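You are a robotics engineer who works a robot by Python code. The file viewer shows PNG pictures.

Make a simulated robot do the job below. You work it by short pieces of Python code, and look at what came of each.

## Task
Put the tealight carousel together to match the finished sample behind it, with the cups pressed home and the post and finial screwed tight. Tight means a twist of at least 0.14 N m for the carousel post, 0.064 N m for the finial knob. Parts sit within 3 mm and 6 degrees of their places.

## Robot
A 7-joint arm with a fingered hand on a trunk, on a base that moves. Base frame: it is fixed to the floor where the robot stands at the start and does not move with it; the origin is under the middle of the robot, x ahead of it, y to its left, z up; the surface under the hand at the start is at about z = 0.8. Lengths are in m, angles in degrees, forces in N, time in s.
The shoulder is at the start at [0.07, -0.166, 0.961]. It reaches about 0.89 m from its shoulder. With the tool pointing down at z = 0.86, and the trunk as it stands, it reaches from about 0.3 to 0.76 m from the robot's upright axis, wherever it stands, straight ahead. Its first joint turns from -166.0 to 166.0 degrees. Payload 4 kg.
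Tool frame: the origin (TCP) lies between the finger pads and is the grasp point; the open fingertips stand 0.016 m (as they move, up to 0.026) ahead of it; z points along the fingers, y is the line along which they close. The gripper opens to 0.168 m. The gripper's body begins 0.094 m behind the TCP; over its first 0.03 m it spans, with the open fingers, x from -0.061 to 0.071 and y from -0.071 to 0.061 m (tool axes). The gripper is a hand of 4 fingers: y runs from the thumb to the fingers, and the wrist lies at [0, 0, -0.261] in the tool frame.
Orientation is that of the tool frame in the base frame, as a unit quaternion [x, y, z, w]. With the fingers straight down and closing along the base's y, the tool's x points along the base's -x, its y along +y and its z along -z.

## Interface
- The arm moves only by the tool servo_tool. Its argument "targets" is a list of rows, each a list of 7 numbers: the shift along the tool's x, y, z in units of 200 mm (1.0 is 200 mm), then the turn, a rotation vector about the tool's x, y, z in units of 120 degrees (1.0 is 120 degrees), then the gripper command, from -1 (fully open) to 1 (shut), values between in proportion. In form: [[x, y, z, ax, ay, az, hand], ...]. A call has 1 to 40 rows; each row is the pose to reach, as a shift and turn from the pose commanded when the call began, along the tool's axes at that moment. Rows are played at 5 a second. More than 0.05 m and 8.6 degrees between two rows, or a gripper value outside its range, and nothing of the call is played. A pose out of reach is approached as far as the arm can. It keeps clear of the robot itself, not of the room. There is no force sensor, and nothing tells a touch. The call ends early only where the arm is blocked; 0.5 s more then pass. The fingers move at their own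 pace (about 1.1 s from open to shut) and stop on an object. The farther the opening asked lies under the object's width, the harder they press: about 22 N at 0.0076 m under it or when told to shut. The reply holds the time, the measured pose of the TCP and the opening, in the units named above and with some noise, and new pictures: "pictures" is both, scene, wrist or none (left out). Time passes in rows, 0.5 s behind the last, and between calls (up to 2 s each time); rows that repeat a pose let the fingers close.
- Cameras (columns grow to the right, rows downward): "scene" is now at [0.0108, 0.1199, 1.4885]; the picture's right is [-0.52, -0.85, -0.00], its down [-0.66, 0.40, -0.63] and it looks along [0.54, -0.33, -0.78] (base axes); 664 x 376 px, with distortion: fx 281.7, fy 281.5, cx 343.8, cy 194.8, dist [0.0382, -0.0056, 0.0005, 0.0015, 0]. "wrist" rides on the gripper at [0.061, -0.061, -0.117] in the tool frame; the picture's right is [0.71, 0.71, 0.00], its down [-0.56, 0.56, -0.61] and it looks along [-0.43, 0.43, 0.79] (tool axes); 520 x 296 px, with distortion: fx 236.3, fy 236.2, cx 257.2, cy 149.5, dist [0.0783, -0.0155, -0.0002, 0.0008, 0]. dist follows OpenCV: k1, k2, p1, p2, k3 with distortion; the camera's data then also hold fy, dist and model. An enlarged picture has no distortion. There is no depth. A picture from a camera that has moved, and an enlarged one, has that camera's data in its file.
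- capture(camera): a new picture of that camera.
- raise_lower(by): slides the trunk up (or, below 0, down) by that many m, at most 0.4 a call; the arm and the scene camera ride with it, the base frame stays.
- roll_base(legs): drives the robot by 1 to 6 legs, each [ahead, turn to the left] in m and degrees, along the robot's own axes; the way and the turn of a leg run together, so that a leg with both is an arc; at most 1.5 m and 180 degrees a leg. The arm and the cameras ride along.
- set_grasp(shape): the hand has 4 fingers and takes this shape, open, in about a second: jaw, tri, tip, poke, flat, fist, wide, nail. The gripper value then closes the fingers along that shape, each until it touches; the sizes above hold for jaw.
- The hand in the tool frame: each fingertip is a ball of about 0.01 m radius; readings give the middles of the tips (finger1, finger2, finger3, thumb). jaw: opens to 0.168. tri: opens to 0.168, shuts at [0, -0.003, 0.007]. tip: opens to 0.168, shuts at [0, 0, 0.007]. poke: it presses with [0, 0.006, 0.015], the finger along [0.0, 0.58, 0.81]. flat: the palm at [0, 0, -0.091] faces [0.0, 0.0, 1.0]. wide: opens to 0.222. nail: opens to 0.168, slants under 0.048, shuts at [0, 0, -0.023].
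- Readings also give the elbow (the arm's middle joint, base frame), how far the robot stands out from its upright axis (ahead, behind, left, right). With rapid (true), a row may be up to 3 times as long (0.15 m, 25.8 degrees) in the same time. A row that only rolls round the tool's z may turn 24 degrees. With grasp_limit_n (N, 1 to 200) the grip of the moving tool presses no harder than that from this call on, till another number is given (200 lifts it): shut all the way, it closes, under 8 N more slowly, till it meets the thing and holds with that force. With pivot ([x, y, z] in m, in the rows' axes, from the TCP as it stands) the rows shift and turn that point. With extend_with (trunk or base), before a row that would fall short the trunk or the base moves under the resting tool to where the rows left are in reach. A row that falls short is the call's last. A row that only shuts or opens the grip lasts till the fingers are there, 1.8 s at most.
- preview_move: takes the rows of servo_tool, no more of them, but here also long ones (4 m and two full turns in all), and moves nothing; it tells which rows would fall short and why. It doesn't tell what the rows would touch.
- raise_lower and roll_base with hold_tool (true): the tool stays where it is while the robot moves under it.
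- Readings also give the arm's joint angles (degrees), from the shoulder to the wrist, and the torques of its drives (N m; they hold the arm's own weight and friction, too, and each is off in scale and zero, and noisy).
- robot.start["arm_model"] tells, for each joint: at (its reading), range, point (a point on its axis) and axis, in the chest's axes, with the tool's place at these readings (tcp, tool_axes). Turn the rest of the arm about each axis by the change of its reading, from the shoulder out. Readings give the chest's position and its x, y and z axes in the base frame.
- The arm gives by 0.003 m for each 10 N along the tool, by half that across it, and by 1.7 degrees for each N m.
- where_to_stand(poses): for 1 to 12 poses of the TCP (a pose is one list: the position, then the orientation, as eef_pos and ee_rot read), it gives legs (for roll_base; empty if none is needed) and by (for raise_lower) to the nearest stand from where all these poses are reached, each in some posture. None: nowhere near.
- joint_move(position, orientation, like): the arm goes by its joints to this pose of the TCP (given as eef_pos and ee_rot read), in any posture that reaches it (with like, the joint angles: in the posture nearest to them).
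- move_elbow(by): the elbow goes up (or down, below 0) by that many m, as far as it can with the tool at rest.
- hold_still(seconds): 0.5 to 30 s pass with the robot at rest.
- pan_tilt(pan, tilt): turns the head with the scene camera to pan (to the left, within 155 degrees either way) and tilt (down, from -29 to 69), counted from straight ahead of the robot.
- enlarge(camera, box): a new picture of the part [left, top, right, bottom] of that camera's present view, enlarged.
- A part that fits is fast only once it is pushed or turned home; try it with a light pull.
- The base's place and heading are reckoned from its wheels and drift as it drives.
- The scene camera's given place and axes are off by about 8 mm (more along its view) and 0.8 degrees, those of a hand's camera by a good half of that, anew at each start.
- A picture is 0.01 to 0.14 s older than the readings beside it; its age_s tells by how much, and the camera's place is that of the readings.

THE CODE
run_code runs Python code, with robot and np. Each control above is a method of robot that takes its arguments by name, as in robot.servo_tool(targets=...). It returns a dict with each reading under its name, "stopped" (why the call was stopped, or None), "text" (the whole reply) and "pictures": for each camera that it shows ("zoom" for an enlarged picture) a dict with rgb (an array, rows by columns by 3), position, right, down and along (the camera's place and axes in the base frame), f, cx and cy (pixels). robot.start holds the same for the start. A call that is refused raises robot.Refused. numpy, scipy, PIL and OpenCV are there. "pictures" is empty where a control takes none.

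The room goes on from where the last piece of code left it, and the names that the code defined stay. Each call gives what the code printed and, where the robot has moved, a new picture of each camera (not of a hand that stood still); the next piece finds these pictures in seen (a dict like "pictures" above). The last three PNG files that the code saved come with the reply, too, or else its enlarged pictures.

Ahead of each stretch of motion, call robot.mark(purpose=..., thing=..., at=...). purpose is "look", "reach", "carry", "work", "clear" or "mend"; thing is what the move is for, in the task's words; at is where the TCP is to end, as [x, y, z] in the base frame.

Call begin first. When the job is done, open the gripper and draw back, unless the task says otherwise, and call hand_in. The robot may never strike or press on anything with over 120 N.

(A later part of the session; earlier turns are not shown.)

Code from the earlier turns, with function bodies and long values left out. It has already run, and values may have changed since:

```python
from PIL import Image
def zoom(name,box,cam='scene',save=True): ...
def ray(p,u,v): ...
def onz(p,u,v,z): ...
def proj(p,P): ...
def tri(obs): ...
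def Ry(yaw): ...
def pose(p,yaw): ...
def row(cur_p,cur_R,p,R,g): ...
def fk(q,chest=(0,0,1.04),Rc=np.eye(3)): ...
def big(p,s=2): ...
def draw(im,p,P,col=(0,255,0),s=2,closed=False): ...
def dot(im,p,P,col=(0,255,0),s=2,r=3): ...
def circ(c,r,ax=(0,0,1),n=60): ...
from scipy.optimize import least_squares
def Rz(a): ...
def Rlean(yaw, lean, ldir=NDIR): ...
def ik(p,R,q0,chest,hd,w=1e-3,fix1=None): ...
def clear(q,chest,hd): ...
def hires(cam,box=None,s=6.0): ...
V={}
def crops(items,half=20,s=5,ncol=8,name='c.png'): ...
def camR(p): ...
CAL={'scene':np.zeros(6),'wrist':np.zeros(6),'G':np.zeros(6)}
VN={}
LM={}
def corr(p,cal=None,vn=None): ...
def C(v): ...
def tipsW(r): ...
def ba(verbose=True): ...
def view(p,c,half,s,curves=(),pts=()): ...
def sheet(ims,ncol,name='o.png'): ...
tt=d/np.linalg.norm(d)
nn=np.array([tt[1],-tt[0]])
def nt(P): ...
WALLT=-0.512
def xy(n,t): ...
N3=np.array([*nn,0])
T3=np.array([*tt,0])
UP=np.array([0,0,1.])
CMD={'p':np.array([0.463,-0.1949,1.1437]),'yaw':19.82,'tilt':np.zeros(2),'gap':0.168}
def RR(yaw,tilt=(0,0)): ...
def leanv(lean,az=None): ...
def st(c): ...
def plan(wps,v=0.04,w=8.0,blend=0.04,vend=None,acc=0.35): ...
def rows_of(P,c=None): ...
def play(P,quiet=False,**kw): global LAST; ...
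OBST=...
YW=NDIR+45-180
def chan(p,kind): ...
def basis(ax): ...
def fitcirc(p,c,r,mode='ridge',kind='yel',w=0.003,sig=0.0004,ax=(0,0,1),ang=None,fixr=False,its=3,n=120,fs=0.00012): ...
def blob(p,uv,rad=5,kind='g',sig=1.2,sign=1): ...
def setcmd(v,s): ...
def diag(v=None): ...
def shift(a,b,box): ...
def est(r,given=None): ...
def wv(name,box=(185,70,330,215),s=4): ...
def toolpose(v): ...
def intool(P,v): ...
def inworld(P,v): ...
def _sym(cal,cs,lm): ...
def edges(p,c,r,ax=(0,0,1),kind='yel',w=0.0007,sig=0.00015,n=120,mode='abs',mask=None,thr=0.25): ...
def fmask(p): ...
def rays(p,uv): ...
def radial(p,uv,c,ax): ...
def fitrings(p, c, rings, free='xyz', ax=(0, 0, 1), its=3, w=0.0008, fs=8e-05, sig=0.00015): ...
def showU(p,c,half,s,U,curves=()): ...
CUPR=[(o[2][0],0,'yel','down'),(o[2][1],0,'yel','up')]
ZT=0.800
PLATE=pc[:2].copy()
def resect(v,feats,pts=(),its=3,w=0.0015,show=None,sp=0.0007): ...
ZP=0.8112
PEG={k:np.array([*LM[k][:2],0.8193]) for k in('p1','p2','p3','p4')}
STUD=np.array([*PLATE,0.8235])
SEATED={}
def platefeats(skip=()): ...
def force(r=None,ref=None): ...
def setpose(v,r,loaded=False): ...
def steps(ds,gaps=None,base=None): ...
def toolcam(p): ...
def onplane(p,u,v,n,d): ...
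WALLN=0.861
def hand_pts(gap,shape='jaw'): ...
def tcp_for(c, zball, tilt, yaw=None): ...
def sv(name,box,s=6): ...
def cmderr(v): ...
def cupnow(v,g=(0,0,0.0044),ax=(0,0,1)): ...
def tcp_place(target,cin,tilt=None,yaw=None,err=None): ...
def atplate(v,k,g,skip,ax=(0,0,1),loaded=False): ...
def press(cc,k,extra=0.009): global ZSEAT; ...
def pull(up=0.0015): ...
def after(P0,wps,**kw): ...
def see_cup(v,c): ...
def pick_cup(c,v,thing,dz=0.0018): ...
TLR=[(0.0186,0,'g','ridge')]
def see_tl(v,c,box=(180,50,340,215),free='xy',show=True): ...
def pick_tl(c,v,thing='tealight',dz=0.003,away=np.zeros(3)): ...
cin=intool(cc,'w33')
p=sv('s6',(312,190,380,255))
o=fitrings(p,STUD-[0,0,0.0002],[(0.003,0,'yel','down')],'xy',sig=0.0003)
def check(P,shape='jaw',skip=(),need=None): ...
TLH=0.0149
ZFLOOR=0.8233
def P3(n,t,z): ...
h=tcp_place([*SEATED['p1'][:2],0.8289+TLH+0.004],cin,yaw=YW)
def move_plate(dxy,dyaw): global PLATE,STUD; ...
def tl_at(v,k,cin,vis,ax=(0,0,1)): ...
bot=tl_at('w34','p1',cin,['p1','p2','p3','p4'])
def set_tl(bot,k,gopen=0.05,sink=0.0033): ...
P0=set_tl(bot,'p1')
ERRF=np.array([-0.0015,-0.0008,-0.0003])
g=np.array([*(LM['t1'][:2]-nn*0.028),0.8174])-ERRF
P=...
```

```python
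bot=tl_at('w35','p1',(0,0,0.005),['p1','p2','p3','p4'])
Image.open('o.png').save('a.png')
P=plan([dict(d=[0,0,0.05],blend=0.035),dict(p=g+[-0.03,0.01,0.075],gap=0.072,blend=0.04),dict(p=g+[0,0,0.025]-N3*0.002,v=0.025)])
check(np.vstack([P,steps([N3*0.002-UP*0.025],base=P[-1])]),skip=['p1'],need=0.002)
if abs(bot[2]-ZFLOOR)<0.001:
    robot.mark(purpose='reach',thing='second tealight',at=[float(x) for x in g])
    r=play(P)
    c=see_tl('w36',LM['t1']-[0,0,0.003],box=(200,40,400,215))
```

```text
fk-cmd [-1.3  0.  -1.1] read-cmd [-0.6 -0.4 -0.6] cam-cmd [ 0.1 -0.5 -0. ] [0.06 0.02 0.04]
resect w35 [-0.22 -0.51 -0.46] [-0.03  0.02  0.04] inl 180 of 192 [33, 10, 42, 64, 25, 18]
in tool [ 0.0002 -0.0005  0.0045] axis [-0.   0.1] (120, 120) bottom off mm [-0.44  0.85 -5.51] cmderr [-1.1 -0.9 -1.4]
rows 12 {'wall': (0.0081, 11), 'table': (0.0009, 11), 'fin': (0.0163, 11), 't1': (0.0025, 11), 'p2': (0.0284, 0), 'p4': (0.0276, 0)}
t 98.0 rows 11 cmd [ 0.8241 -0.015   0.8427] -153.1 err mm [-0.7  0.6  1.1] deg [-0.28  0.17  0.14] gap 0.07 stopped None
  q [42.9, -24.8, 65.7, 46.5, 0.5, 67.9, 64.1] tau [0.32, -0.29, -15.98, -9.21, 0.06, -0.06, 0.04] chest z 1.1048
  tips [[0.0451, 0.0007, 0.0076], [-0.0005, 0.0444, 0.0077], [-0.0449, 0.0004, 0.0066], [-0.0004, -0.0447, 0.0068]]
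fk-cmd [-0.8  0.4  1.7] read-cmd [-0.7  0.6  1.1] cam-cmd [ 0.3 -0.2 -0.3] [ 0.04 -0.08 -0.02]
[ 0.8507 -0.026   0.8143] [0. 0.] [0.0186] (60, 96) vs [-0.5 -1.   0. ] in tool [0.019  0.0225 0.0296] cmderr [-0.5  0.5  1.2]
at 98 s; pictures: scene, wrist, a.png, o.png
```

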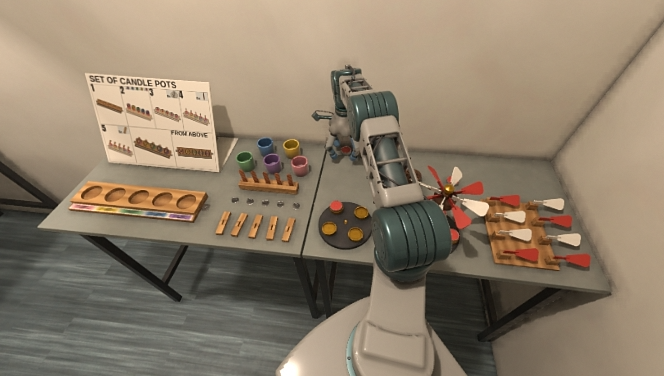

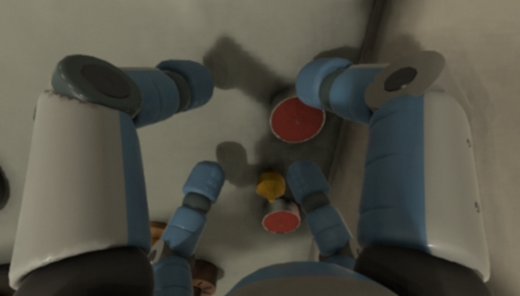

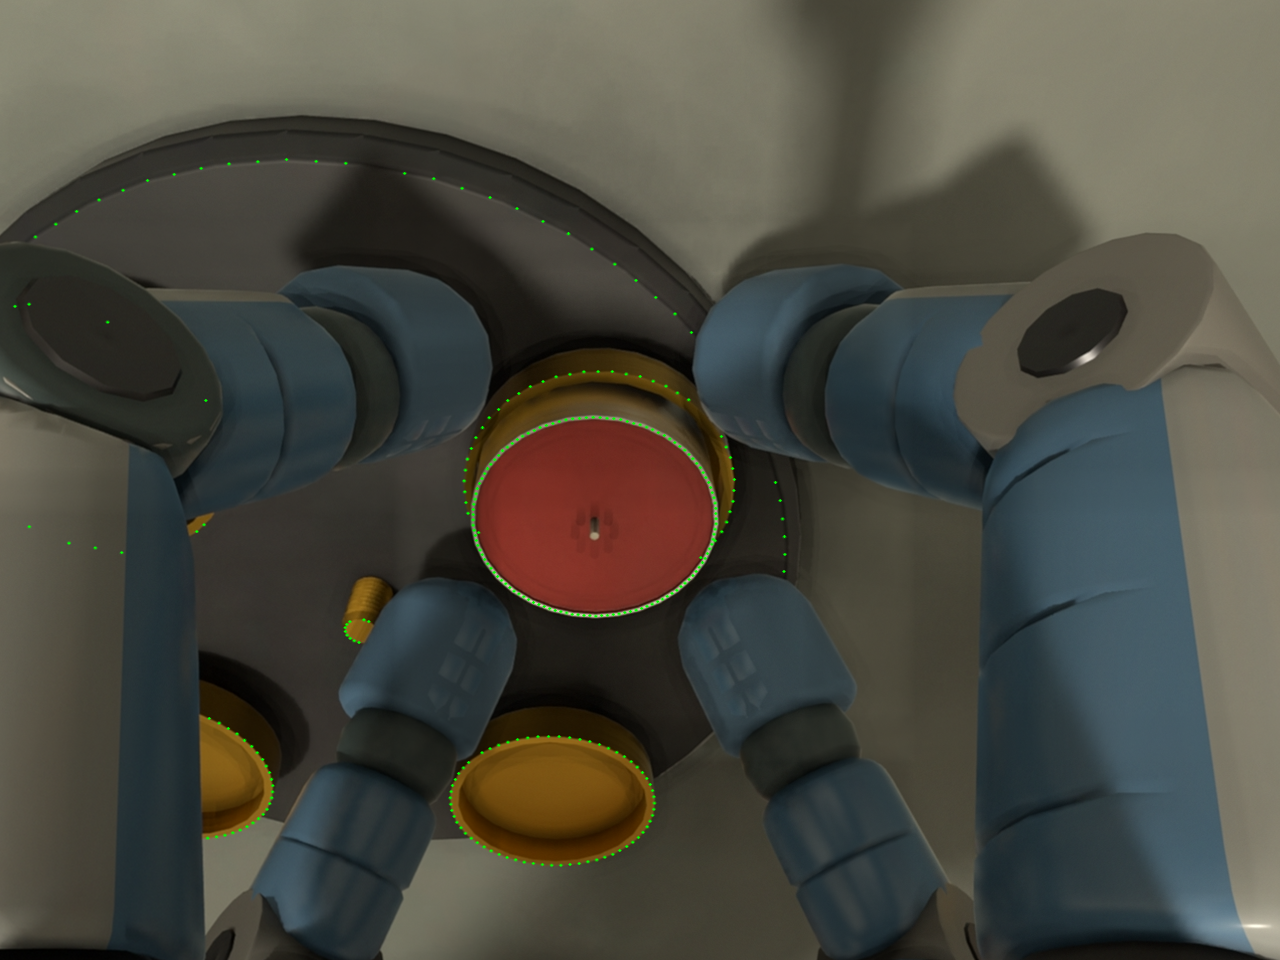

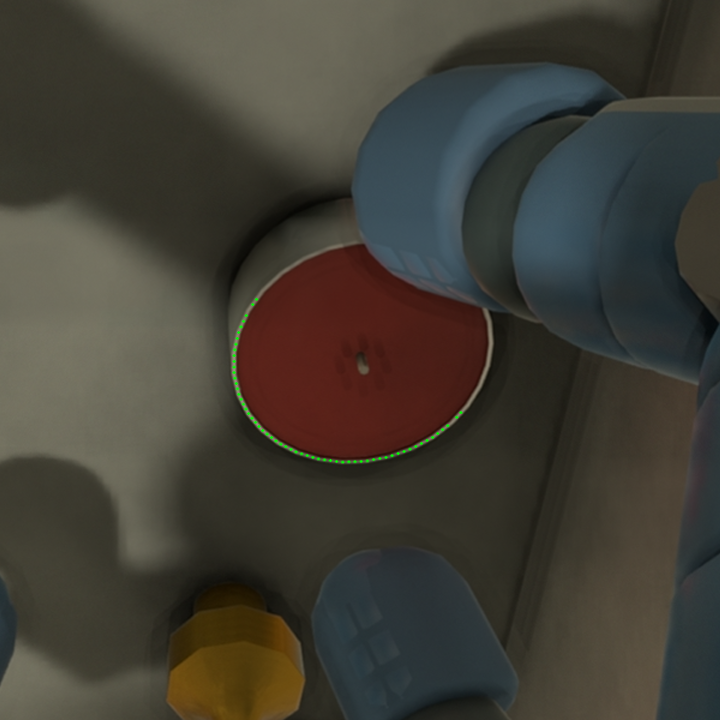

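```python
p=C('w36'); o=fitrings(p,c,TLR,'xyz',sig=0.0002,fs=0.00015,its=4); c=o[0]; print(o,intool(c,'w36'),nt(c)-nt(toolpose('w36')[0]))
def pinch_tl(c,v,dl=0.027,dz=0.003):
    g=np.array([*(c[:2]-nn*dl),c[2]+dz])-cmderr(v)
    P=plan([dict(p=g+[0,0,0.014],blend=0.006),dict(p=g)],v=0.012)
    check(P,skip=['t1','t2'],need=0.003)
    robot.mark(purpose='reach',thing='tealight',at=[float(x) for x in g])
    play(P)
pinch_tl(c,'w36')
c=see_tl('w37',c,box=(200,40,400,215),free='xyz'); print(nt(c)-nt(toolpose('w37')[0]))
```

```text
(array([ 0.8508, -0.0249,  0.8158]), array([0., 0., 1.]), array([0.0186]), (95, 95)) [0.0196 0.0216 0.0281] [ 0.0292 -0.0014]
rows 4 {'wall': (0.008, 3), 'table': (0.0008, 3), 'fin': (0.0154, 3)}
t 99.3 rows 4 cmd [ 0.8257 -0.017   0.8176] -153.1 err mm [-1.2  0.4  0.3] deg [-0.28  0.17  0.14] gap 0.0704 stopped None
  q [42.3, -23.7, 68.7, 46.0, 0.3, 65.4, 63.8] tau [-0.07, 0.14, -15.28, -8.49, -0.16, -0.04, 0.07] chest z 1.1048
  tips [[0.0451, 0.0007, 0.0076], [-0.0005, 0.0444, 0.0077], [-0.0449, 0.0004, 0.0066], [-0.0004, -0.0447, 0.0068]]
fk-cmd [-1.6 -0.   1.4] read-cmd [-1.2  0.4  0.3] cam-cmd [-0.1 -0.9 -0.7] [ 0.12 -0.01  0.03]
[ 0.8509 -0.0248  0.8153] [0. 0.] [0.0186] (107, 107) vs [ 0.   0.1 -0.5] in tool [0.0202 0.0189 0.0027] cmderr [-1.4 -0.2  0.4]
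[0.0276 0.001 ]
at 99 s; pictures: scene, wrist, o.png
```

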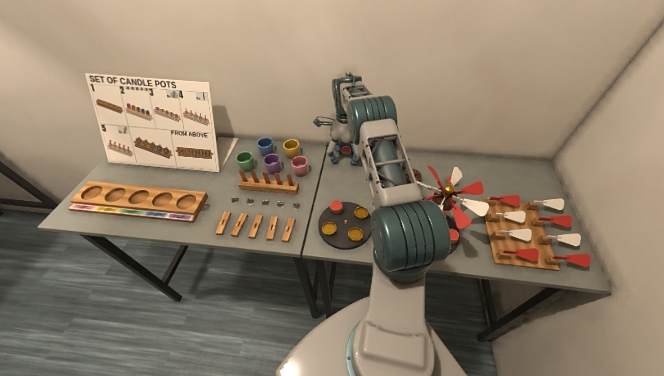

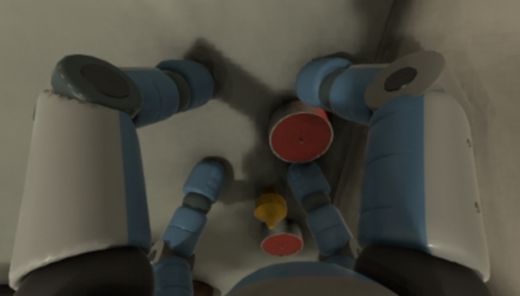

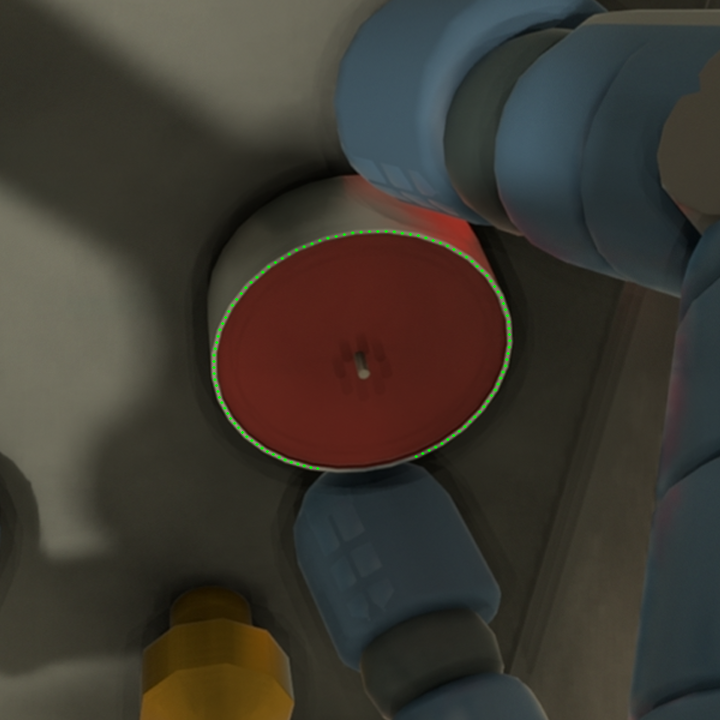

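```python
def pinch_close(c,v):
    e=nt(c)-nt(toolpose(v)[0]); d=N3*(e[0]-0.0262)+T3*e[1]
    P=steps([d*0.7,d,d,d,d+UP*0.003,d+UP*0.011-N3*0.001,d+UP*0.022-N3*0.004],[0.066,0.061,0.056,0.056,0.056,0.056,0.056]); check(P,skip=['t1','t2'],need=0.003)
    robot.mark(purpose='carry',thing='tealight',at=[float(x) for x in P[-1][:3]])
    play(P,grasp_limit_n=10)
pinch_close(c,'w37')
wv('w38'); cc=see_tl('w38',inworld([0.0185,0.0185,0.003],'w38'),box=(200,40,400,215),free='xyzt'); cin=intool(cc,'w38')
```

```text
rows 7 {'wall': (0.0073, 1), 'table': (0.0008, 0), 'fin': (0.0157, 0)}
t 101.4 rows 7 cmd [ 0.8236 -0.0153  0.8396] -153.1 err mm [-1.7 -0.6 -0.8] deg [-0.11 -0.03  0.25] gap 0.0556 stopped None
  q [42.9, -24.7, 65.3, 48.3, 0.5, 66.5, 64.1] tau [-0.36, 0.59, -15.85, -10.02, -0.14, 0.12, 0.02] chest z 1.1048
  tips [[0.0379, -0.0002, 0.0075], [0.0007, 0.038, 0.0078], [-0.0373, 0.0, 0.0058], [0.0008, -0.0373, 0.0071]]
fk-cmd [-2.4 -0.3 -0.4] read-cmd [-1.7 -0.6 -0.8] cam-cmd [ 0.3  0.2 -0.2] [-0.    0.02  0.  ]
[ 0.846  -0.0232  0.8354] [-2.1  0.7] [0.0186] (87, 87) vs [-0.6  0.4 -0.4] in tool [0.0182 0.0178 0.0035] cmderr [-1.9 -0.4 -0.7]
at 102 s; pictures: scene, wrist, o.png
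```

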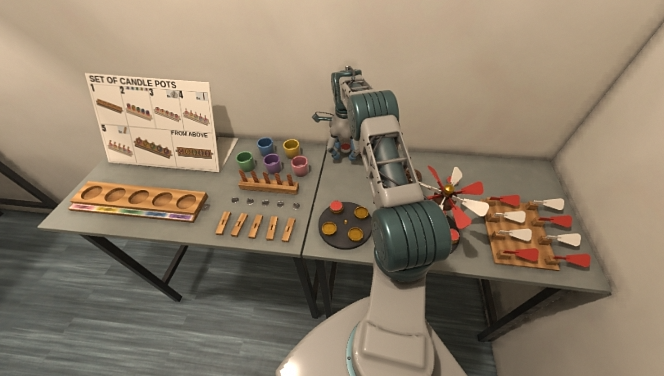

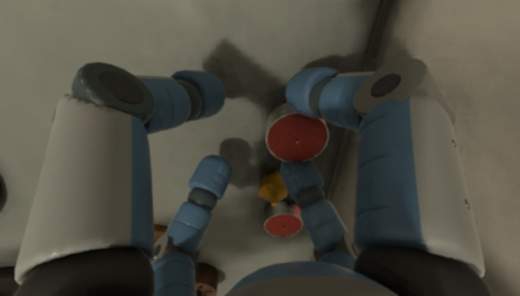

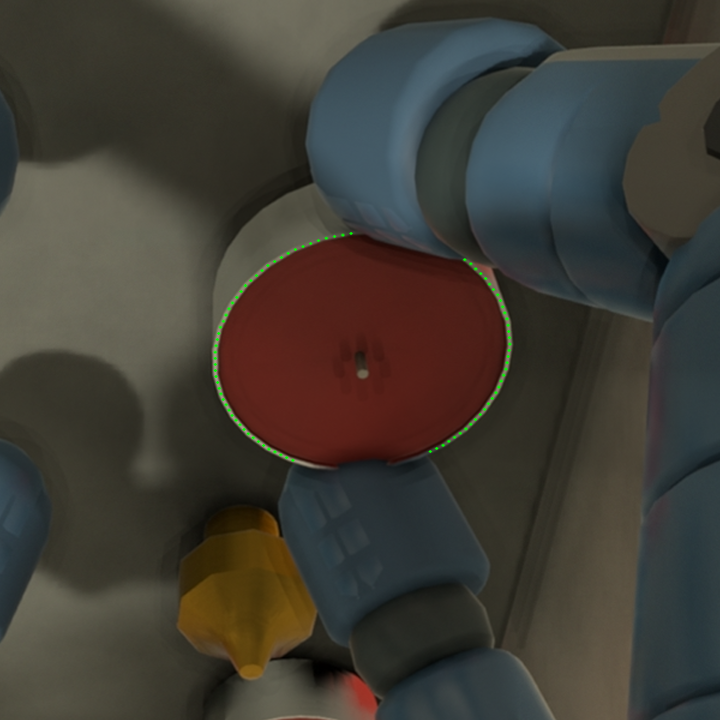

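```python
del OBST['t1']
ERRP=np.array([-0.0006,-0.0003,-0.001])
tilt_c=np.array([-see_tl.ax[1],see_tl.ax[0]])  # turn that would level the tealight is minus this
h=tcp_place([*SEATED['p4'][:2],0.8289+TLH+0.005],cin)
P=plan([dict(d=UP*0.04-N3*0.03,blend=0.03),dict(p=h+UP*0.035+N3*0.02,blend=0.03),dict(p=h,v=0.018)],v=0.034,acc=0.25)
check(P,skip=['p4'],need=0.008)
robot.mark(purpose='carry',thing='tealight',at=[float(x) for x in h])
r=play(P)
bot=tl_at('w39','p4',cin,['p1','p2','p3','p4'],ax=see_tl.ax)
```

```text
rows 16 {'wall': (0.0134, 0), 'table': (0.025, 0), 'fin': (0.0182, 0), 'p1': (0.026, 8), 'p3': (0.027, 15)}
t 105.4 rows 16 cmd [0.4831 0.1021 0.8533] -153.1 err mm [-0.9 -2.2  0.6] deg [-0.14  0.08  0.25] gap 0.0567 stopped None
  q [64.9, -84.2, 17.5, 131.7, 0.1, 31.0, 101.9] tau [0.02, 0.25, -8.51, -6.39, -0.18, 0.02, -0.01] chest z 1.1024
  tips [[0.0369, 0.0001, 0.0056], [0.0, 0.0384, 0.0056], [-0.0373, 0.0, 0.0058], [0.0008, -0.0373, 0.0071]]
fk-cmd [-1.6 -2.5  0. ] read-cmd [-0.9 -2.2  0.6] cam-cmd [ 1.  -0.3 -0.4] [ 0.01  0.   -0.05]
resect w39 [-0.44  0.33 -0.54] [-0.03 -0.04 -0.08] inl 160 of 170 [53, 18, 11, 22, 48, 18]
in tool [0.0179 0.0178 0.0028] axis [-1.5  0.8] (83, 83) bottom off mm [-0.48 -2.09  6.31] cmderr [-1.2 -2.1 -0.4]
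at 105 s; pictures: scene, wrist, o.png
```

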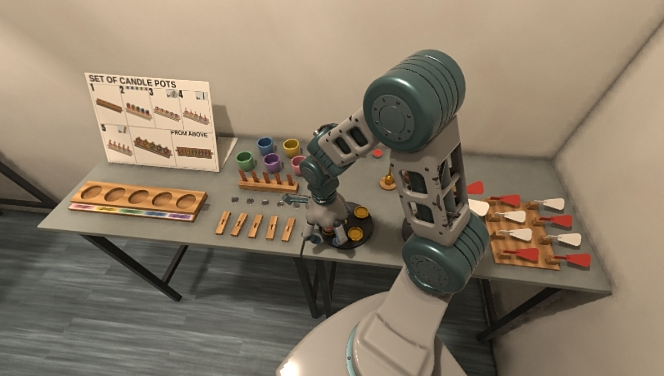

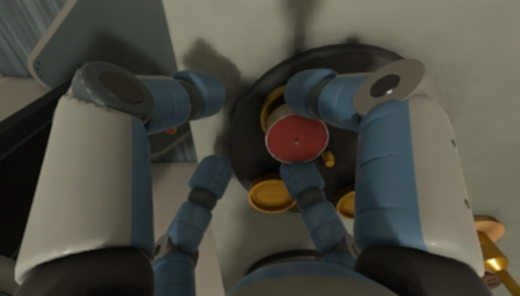

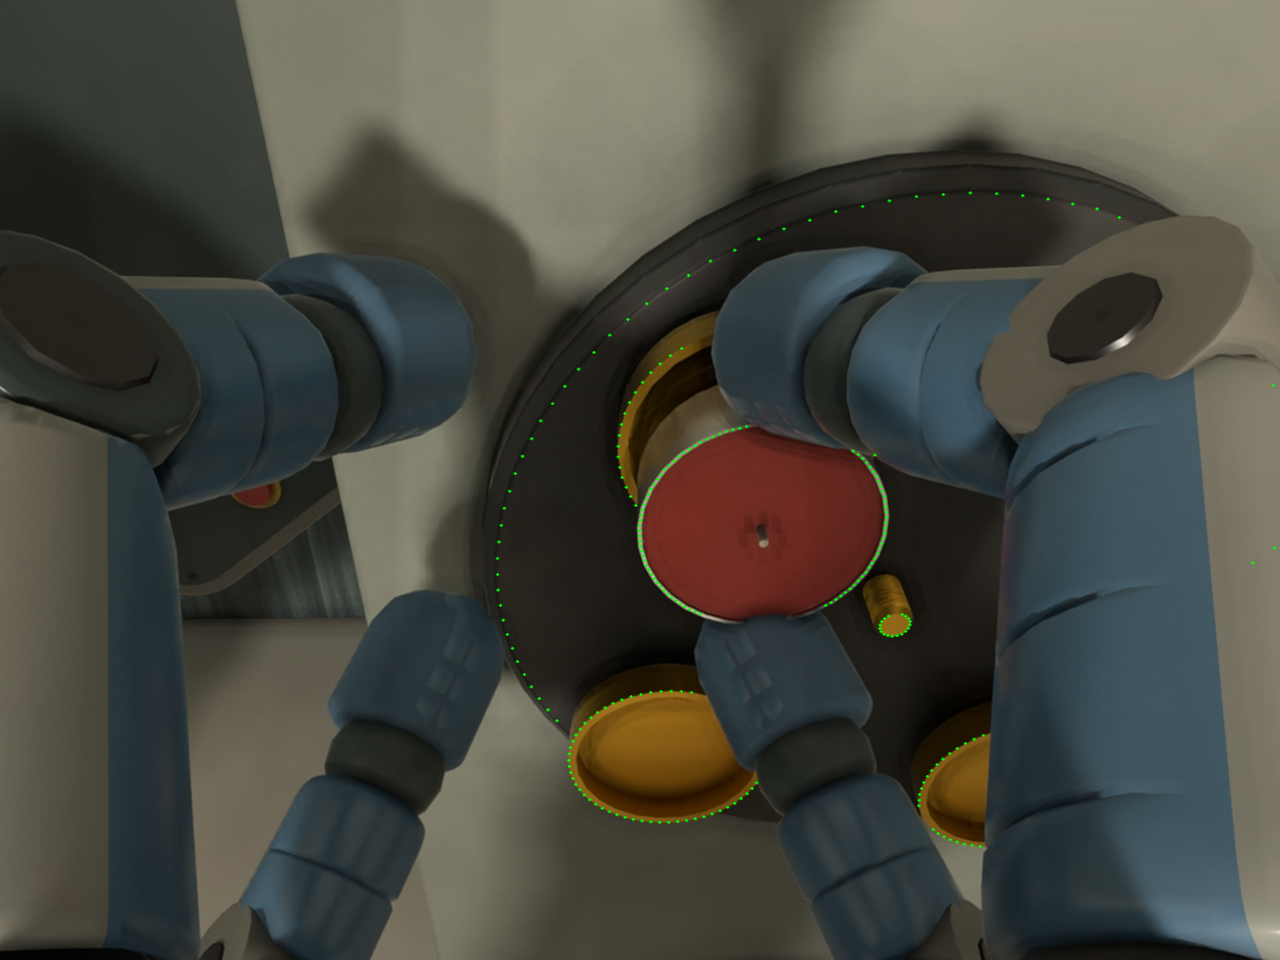

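```python
def lower_tl(bot,k,f=0.75):
    d=np.array([*(SEATED[k][:2]-bot[:2]),0])*f; gz=bot[2]-0.8289-0.0012
    robot.mark(purpose='carry',thing='tealight',at=[float(x) for x in CMD['p']+d-UP*(gz+0.0045)])
    play(steps([d*0.8-UP*gz*0.55,d-UP*gz]))
def set_pinched(bot,k):
    P=set_tl(bot,k,0.07,0.0036)[1:]; P[-2,:3]-=N3*0.002; P[-1,:3]-=N3*0.004; play(P)
lower_tl(bot,'p4')
bot=tl_at('w40','p4',cin,['p1','p2','p3','p4'],ax=see_tl.ax)
if np.linalg.norm((bot-SEATED['p4'])[:2])<0.0013:
    set_pinched(bot,'p4')
    bot=tl_at('w41','p4',intool([*SEATED['p4'][:2],ZFLOOR+TLH],'w40')+[0.0028,0.0028,-0.0045],['p1','p2','p3','p4'])
```

```text
t 106.4 rows 2 cmd [0.4834 0.1036 0.8482] -153.1 err mm [-1.7 -0.8 -0.6] deg [-0.11 -0.03  0.25] gap 0.0559 stopped None
  q [64.6, -84.2, 18.6, 131.7, 0.1, 29.9, 102.3] tau [0.04, 0.23, -8.2, -6.03, -0.02, 0.03, 0.0] chest z 1.1024
  tips [[0.0365, 0.0004, 0.0075], [-0.0003, 0.0375, 0.0074], [-0.0373, 0.0, 0.0058], [0.0008, -0.0373, 0.0071]]
fk-cmd [-2.2 -2.  -0.5] read-cmd [-1.7 -0.8 -0.6] cam-cmd [-0.2  0.9  0.1] [ 0.01  0.01 -0.03]
resect w40 [ 0.31 -0.22 -0.05] [ 0.01 -0.05 -0.06] inl 149 of 152 [41, 18, 9, 15, 50, 19]
in tool [0.0179 0.0177 0.0033] axis [-2.   0.4] (85, 85) bottom off mm [-0.6   0.66  0.57] cmderr [-1.8 -1.2 -0.6]
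t 107.7 rows 5 cmd [0.4802 0.1042 0.8445] -153.1 err mm [-0.8 -0.1 -1.3] deg [-0.11 -0.03  0.25] gap 0.0699 stopped None
  q [64.3, -84.5, 19.2, 132.2, 0.2, 28.8, 102.9] tau [-0.27, -0.18, -8.31, -5.77, -0.04, 0.11, 0.05] chest z 1.1024
  tips [[0.0432, 0.0002, 0.0056], [-0.0004, 0.0446, 0.0058], [-0.0443, 0.0006, 0.007], [-0.0003, -0.044, 0.0063]]
fk-cmd [-1.5 -1.5 -1.3] read-cmd [-0.8 -0.1 -1.3] cam-cmd [-0.4  0.1  0.4] [ 0.05  0.02 -0.01]
resect w41 [ 0.31  0.22 -0.32] [-0.01 -0.05 -0.08] inl 152 of 158 [41, 17, 3, 16, 52, 29]
in tool [0.0214 0.0217 0.0048] axis [0. 0.] (106, 106) bottom off mm [ 1.26 -0.03 -5.41] cmderr [-1.1 -0.5 -1.5]
at 108 s; pictures: scene, wrist, o.png
```

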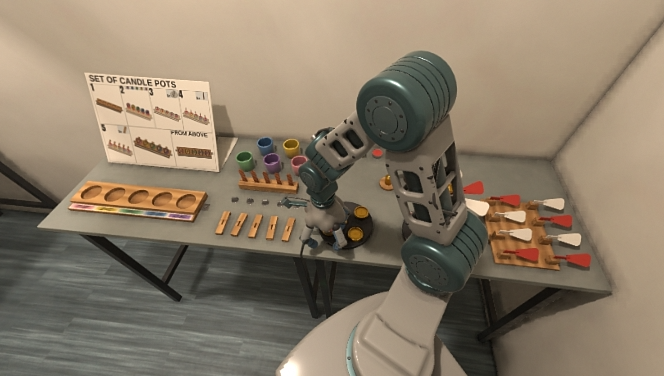

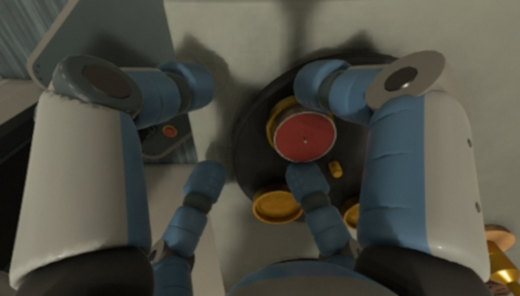

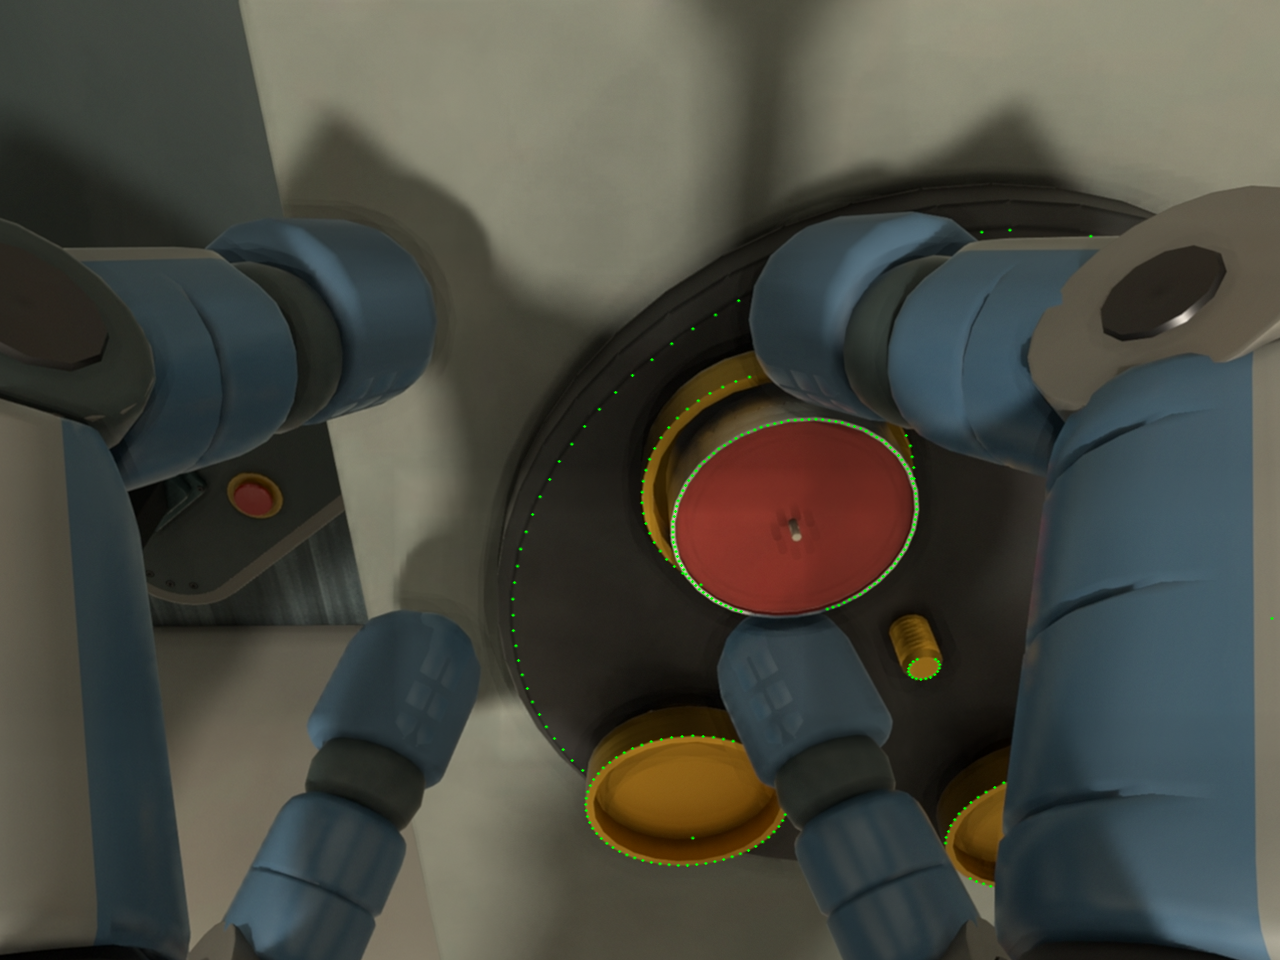

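```python
OBST['p4']=(SEATED['p4'][:2].copy(),0.0218,0.821,0.842)
ERRF=np.array([-0.0013,-0.0002,0.0005])
g=np.array([*(LM['t2'][:2]-nn*0.027),0.8178])-ERRF
P=plan([dict(d=[0,0,0.05],blend=0.035),dict(p=P3(0.70,0.225,0.91),gap=0.072,blend=0.06),dict(p=g+UP*0.07+T3*0.015-N3*0.004,blend=0.03),dict(p=g+[0,0,0.025]-N3*0.001,v=0.025)])
check(np.vstack([P,steps([N3*0.001-UP*0.025],base=P[-1])]),skip=['p4','t2'],need=0.004)
robot.mark(purpose='reach',thing='third tealight',at=[float(x) for x in g])
r=play(P)
c=see_tl('w42',LM['t2']-[0,0,0.0025],box=(200,0,400,215),free='xyz'); print(nt(c)-nt(toolpose('w42')[0]))
Image.fromarray(V['w42']['rgb']).save('a.png')
```

```text
rows 16 {'wall': (0.0114, 15), 'table': (0.0005, 15), 'post': (0.0308, 11), 'fin': (0.0061, 15), 'p3': (0.022, 0)}
t 111.2 rows 15 cmd [ 0.7847 -0.1286  0.8423] -153.1 err mm [-2.  -0.1  0. ] deg [0.   0.   0.25] gap 0.0715 stopped None
  q [56.3, -29.3, 59.7, 57.9, 0.4, 62.4, 55.3] tau [0.35, -0.26, -15.74, -8.57, 0.09, -0.08, 0.07] chest z 1.1024
  tips [[0.0451, 0.0, 0.007], [0.0, 0.0469, 0.0063], [-0.0446, 0.0, 0.0069], [0.0002, -0.0448, 0.0069]]
fk-cmd [-1.1 -0.8 -0.2] read-cmd [-2.  -0.1  0. ] cam-cmd [ 0.2  0.2 -0.6] [ 0.03  0.03 -0.01]
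[ 0.8097 -0.1373  0.8151] [0. 0.] [0.0186] (95, 95) vs [-0.2  0.3  0.2] in tool [0.0198 0.0195 0.0268] cmderr [-1.5 -0.3 -0.4]
[0.0278 0.0003]
at 111 s; pictures: scene, wrist, o.png, a.png
```

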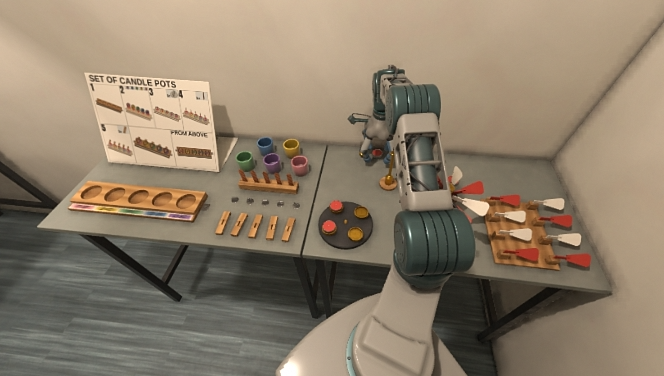

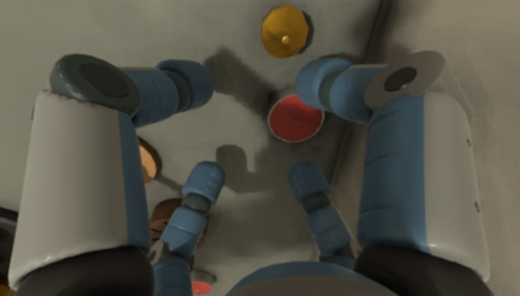

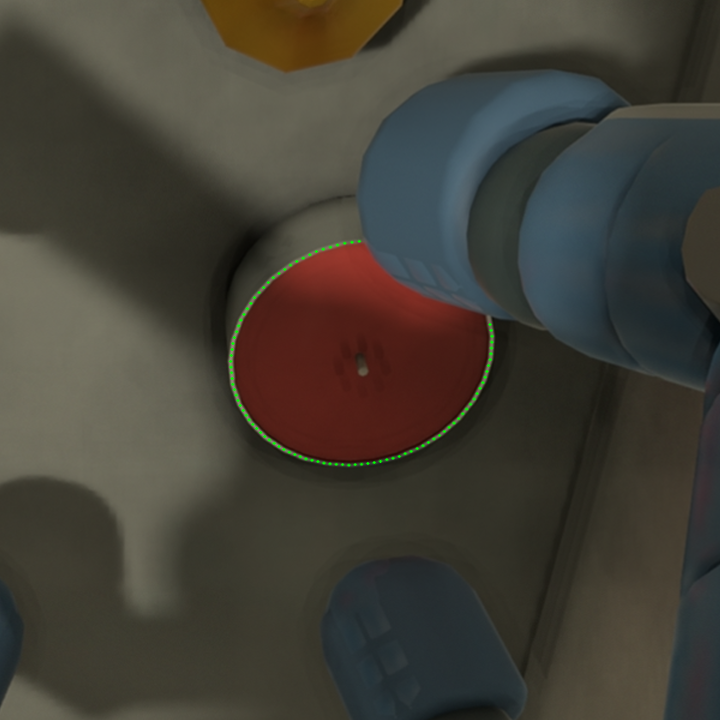

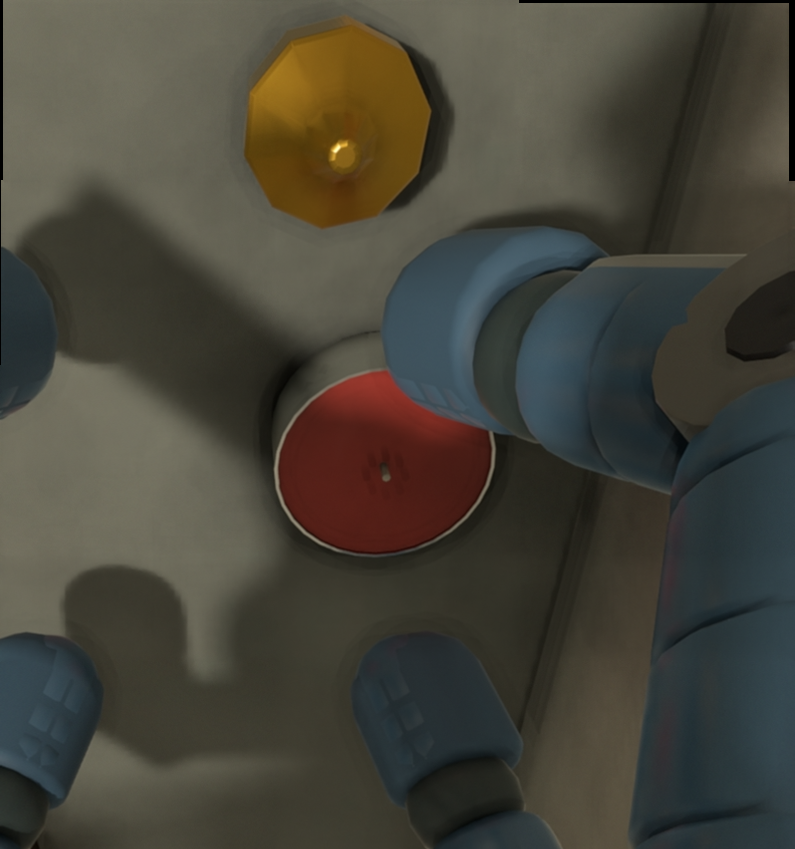

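```python
OBST['fin']=(LM['fin'][:2].copy(),0.0128,0.79,0.833)
g=np.array([*(c[:2]-nn*0.027),c[2]+0.003])-cmderr('w42')
P=plan([dict(p=g+[0,0,0.014],blend=0.006),dict(p=g)],v=0.012); d=N3*0.0008
P=np.vstack([P,steps([d*0.7,d,d,d,d+UP*0.003,d+UP*0.011-N3*0.001,d+UP*0.024-N3*0.003],[0.066,0.061,0.056,0.056,0.056,0.056,0.056],P[-1])]); check(P,skip=['t2'],need=0.003)
robot.mark(purpose='reach',thing='third tealight',at=[float(x) for x in g])
play(P,grasp_limit_n=10)
wv('w43'); cc=see_tl('w43',inworld([0.018,0.018,0.003],'w43'),box=(200,40,400,215),free='xyzt'); cin=intool(cc,'w43')
```

```text
rows 11 {'wall': (0.0114, 4), 'table': (0.0017, 7), 'fin': (0.0054, 9)}
t 114.9 rows 11 cmd [ 0.7834 -0.1279  0.8425] -153.1 err mm [-0.9 -0.8 -0.6] deg [-0.03  0.11  0.25] gap 0.0559 stopped None
  q [55.9, -28.7, 59.2, 58.8, 0.4, 62.0, 55.2] tau [-0.13, 0.5, -15.23, -9.55, -0.16, 0.14, -0.02] chest z 1.1024
  tips [[0.0381, -0.0005, 0.0071], [-0.0005, 0.0376, 0.0073], [-0.0367, 0.0006, 0.0069], [-0.0003, -0.0381, 0.0063]]
fk-cmd [-0.8 -2.3 -0.3] read-cmd [-0.9 -0.8 -0.6] cam-cmd [-0.6 -0.  -0.5] [-0.07 -0.03 -0.04]
[ 0.8057 -0.1368  0.8378] [-0.4 -0. ] [0.0186] (88, 88) vs [-0.8  0.5 -1.1] in tool [0.0175 0.0172 0.0041] cmderr [-1.2 -1.6 -0.6]
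at 115 s; pictures: scene, wrist, o.png
```

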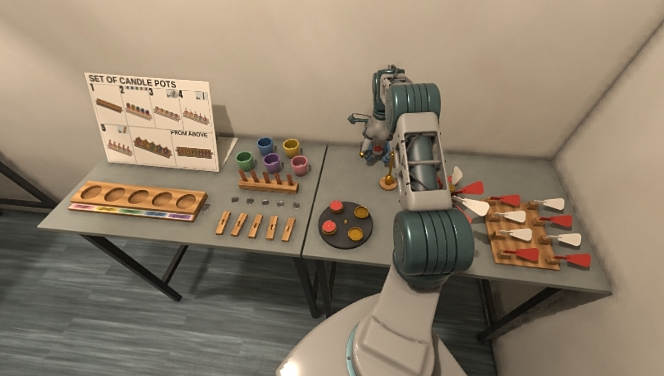

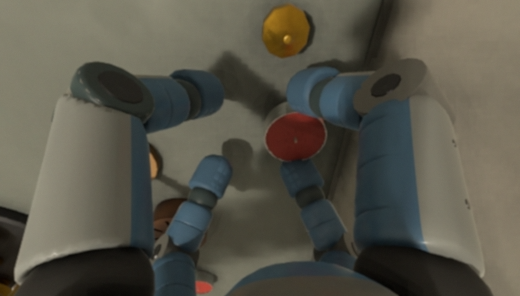

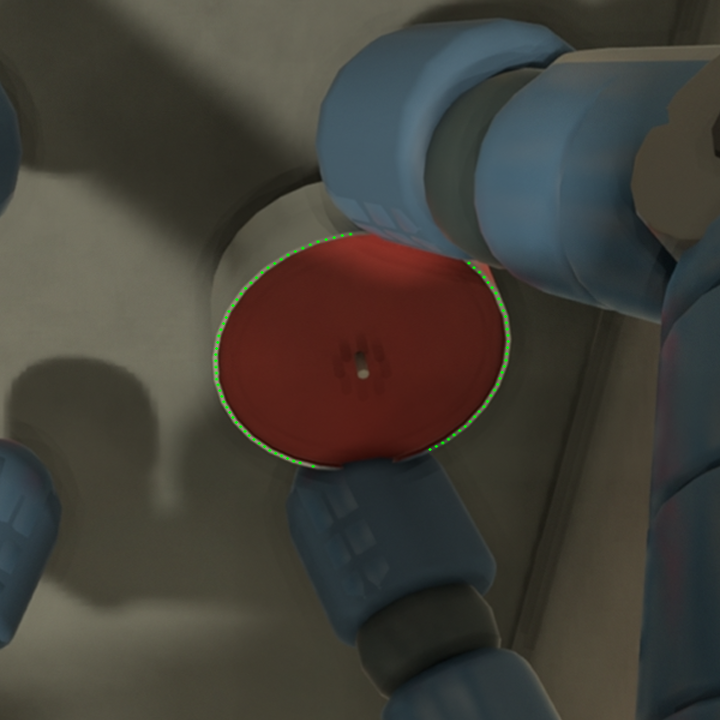

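```python
del OBST['t2']
ERRP=np.array([-0.0012,-0.001,-0.0005])
h=tcp_place([*SEATED['p3'][:2],0.8289+TLH+0.004],cin)
P=plan([dict(p=P3(0.772,0.135,0.885),blend=0.025),dict(p=P3(0.72,0.205,0.895),blend=0.05),dict(p=h+UP*0.04+N3*0.02+T3*0.002,blend=0.03),dict(p=h,v=0.018)],v=0.034,acc=0.25)
check(P,skip=['p3'],need=0.005); print(robot.preview_move(targets=rows_of(P))['text'])
robot.mark(purpose='carry',thing='third tealight',at=[float(x) for x in h])
r=play(P)
def platefeats(skip=()):
    F=[([*PLATE,ZP],0.0813,'gray','down')]
    if 'stud' not in skip: F+=[(STUD-[0,0,0.0002],0.0030,'yel','down')]
    return F
bot=tl_at('w44','p3',cin,['p1','p2','p3','p4'],ax=see_tl.ax)
```

```text
rows 17 {'wall': (0.0157, 0), 'table': (0.0284, 0), 'post': (0.0267, 3), 'fin': (0.0064, 0), 'p1': (0.0348, 9), 'p4': (0.0187, 16)}
every row is in reach
fingertips at the last pose, as now bent (base frame): [[0.483, 0.046, 0.845], [0.466, -0.005, 0.845], [0.416, 0.012, 0.845], [0.432, 0.063, 0.845]]
t 118.8 rows 17 cmd [0.4498 0.0299 0.8524] -153.1 err mm [-1.4  1.1 -0.7] deg [0.   0.   0.25] gap 0.0562 stopped None
  q [78.3, -90.1, 12.8, 138.8, 0.2, 28.4, 94.4] tau [0.15, 0.23, -7.09, -5.52, -0.14, 0.1, -0.02] chest z 1.0984
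  tips [[0.0381, -0.0005, 0.0071], [0.0002, 0.0375, 0.007], [-0.0367, 0.0006, 0.0069], [-0.0003, -0.0381, 0.0063]]
fk-cmd [-0.9 -0.2 -1.8] read-cmd [-1.4  1.1 -0.7] cam-cmd [-0.4  0.6  0.3] [-0.08  0.06 -0.04]
resect w44 [ 0.05 -1.17 -0.76] [ 0.85  0.01 -0.09] inl 83 of 92 [24, 16, 0, 13, 21, 18]
in tool [0.0173 0.0168 0.0035] axis [-0.3 -1.3] (85, 85) bottom off mm [-0.47  1.22  3.27] cmderr [-1.4 -0.4 -1.7]
at 119 s; pictures: scene, wrist, o.png
```

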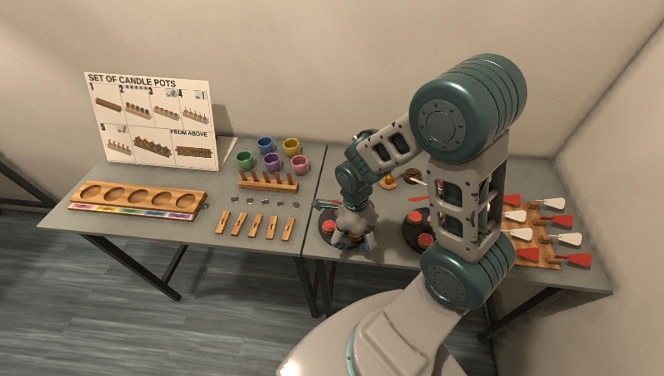

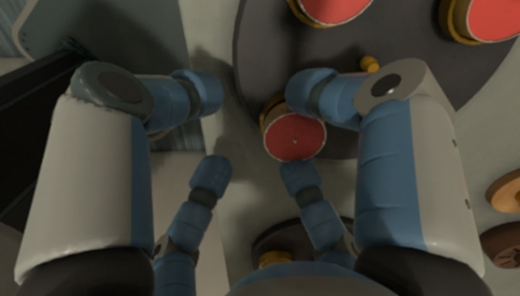

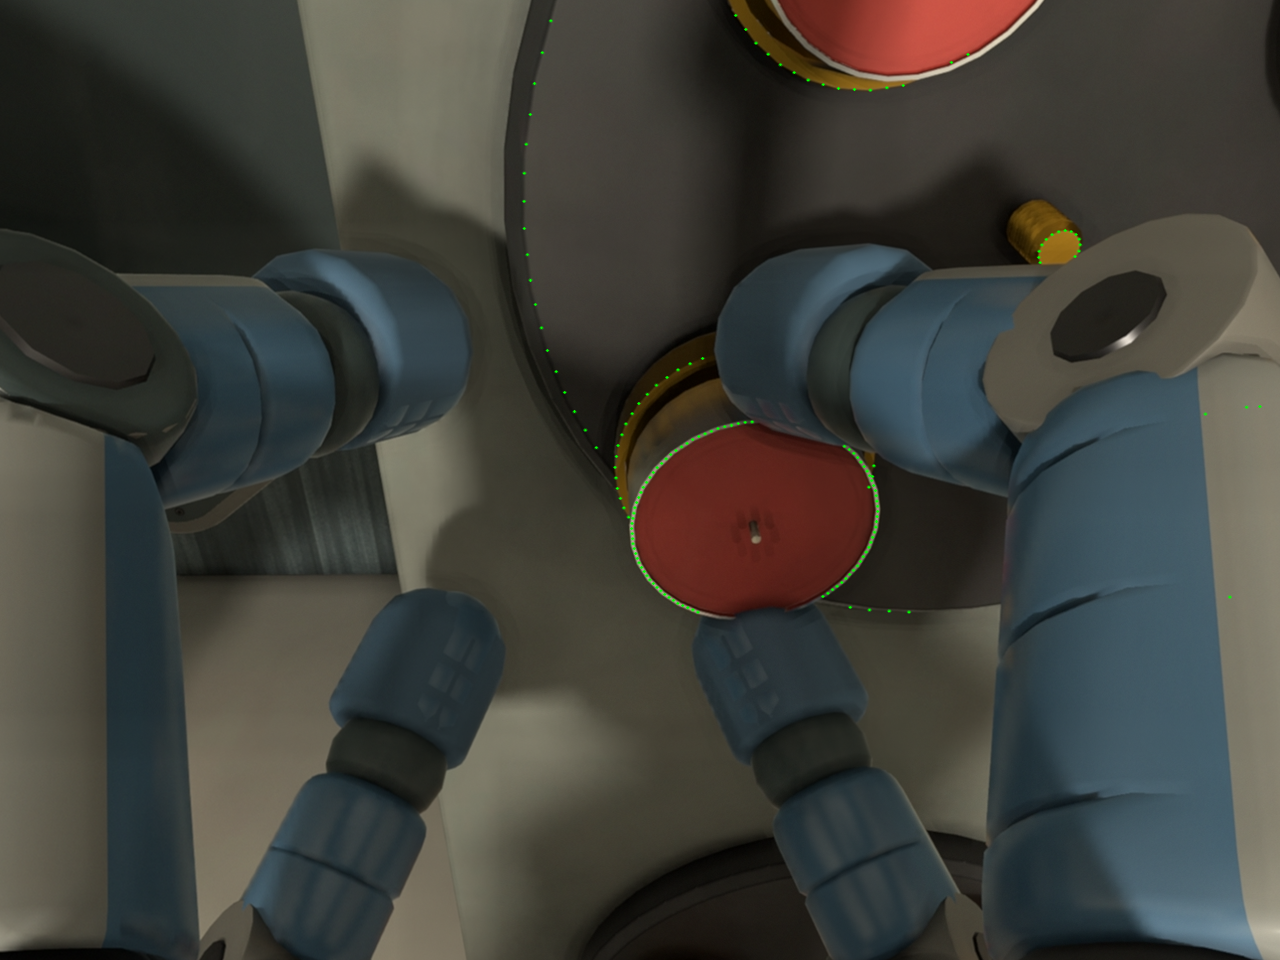

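```python
def irls(fd,fp,x,scales=(2.0,1.0,0.7,0.7),xs=1e-3):
    for sc in scales:
        w=1/np.sqrt(1+(fd(x)/sc)**2)
        s=least_squares(lambda y:np.concatenate([fd(y)*w,fp(y)]),x,x_scale=xs); x=s.x
    irls.J=s.jac
    return x
def resect(v,feats,pts=(),its=3,w=0.0015,show=None,sp=0.0007,sr=0.08):
    vn=np.zeros(6) if V[v]['cam']=='wrist' else VN[v].copy(); m=fmask(V[v]); d=np.radians(1)
    for it in range(its):
        p=corr(V[v],CAL,vn); E=[]
        for c,r,kind,mode in feats:
            E.append(edges(p,np.array(c),r,UP,kind,w if it==0 else 0.0007,0.0002,n=int(np.clip(r*3000,20,120)),mode=mode,mask=m,thr=0.4))
        def fd(x):
            q=corr(V[v],CAL,x)
            return np.concatenate([(radial(q,e,np.array(F[0]),UP)-F[1])/0.0003 for e,F in zip(E,feats) if len(e)]+[(proj(q,P)[0]-uv)/0.7 for P,uv in pts])
        vn=irls(fd,lambda x:x/([sp]*3+[sr*d]*3),vn)
    VN[v]=vn; U=np.vstack(E); res=fd(vn)[:len(U)]; resect.U=U[np.abs(res)<1.0]
    print('resect',v,(vn[:3]*1e3).round(2),np.degrees(vn[3:]).round(2),'inl',len(resect.U),'of',len(U),[len(e) for e in E])
    return C(v)
bot=tl_at('w44','p3',cin,['p1','p2','p3','p4'],ax=see_tl.ax)
```

```text
fk-cmd [-0.9 -0.2 -1.8] read-cmd [-1.4  1.1 -0.7] cam-cmd [-0.4  0.6  0.3] [-0.08  0.06 -0.04]
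resect w44 [ 0.03 -0.79 -0.4 ] [-0.03  0.01 -0.04] inl 87 of 98 [26, 17, 0, 15, 21, 19]
in tool [0.0173 0.0168 0.0035] axis [-0.3 -0.4] (86, 86) bottom off mm [-0.49  1.33  3.71] cmderr [-1.4 -0.1 -1.4]
at 119 s; pictures: o.png
```

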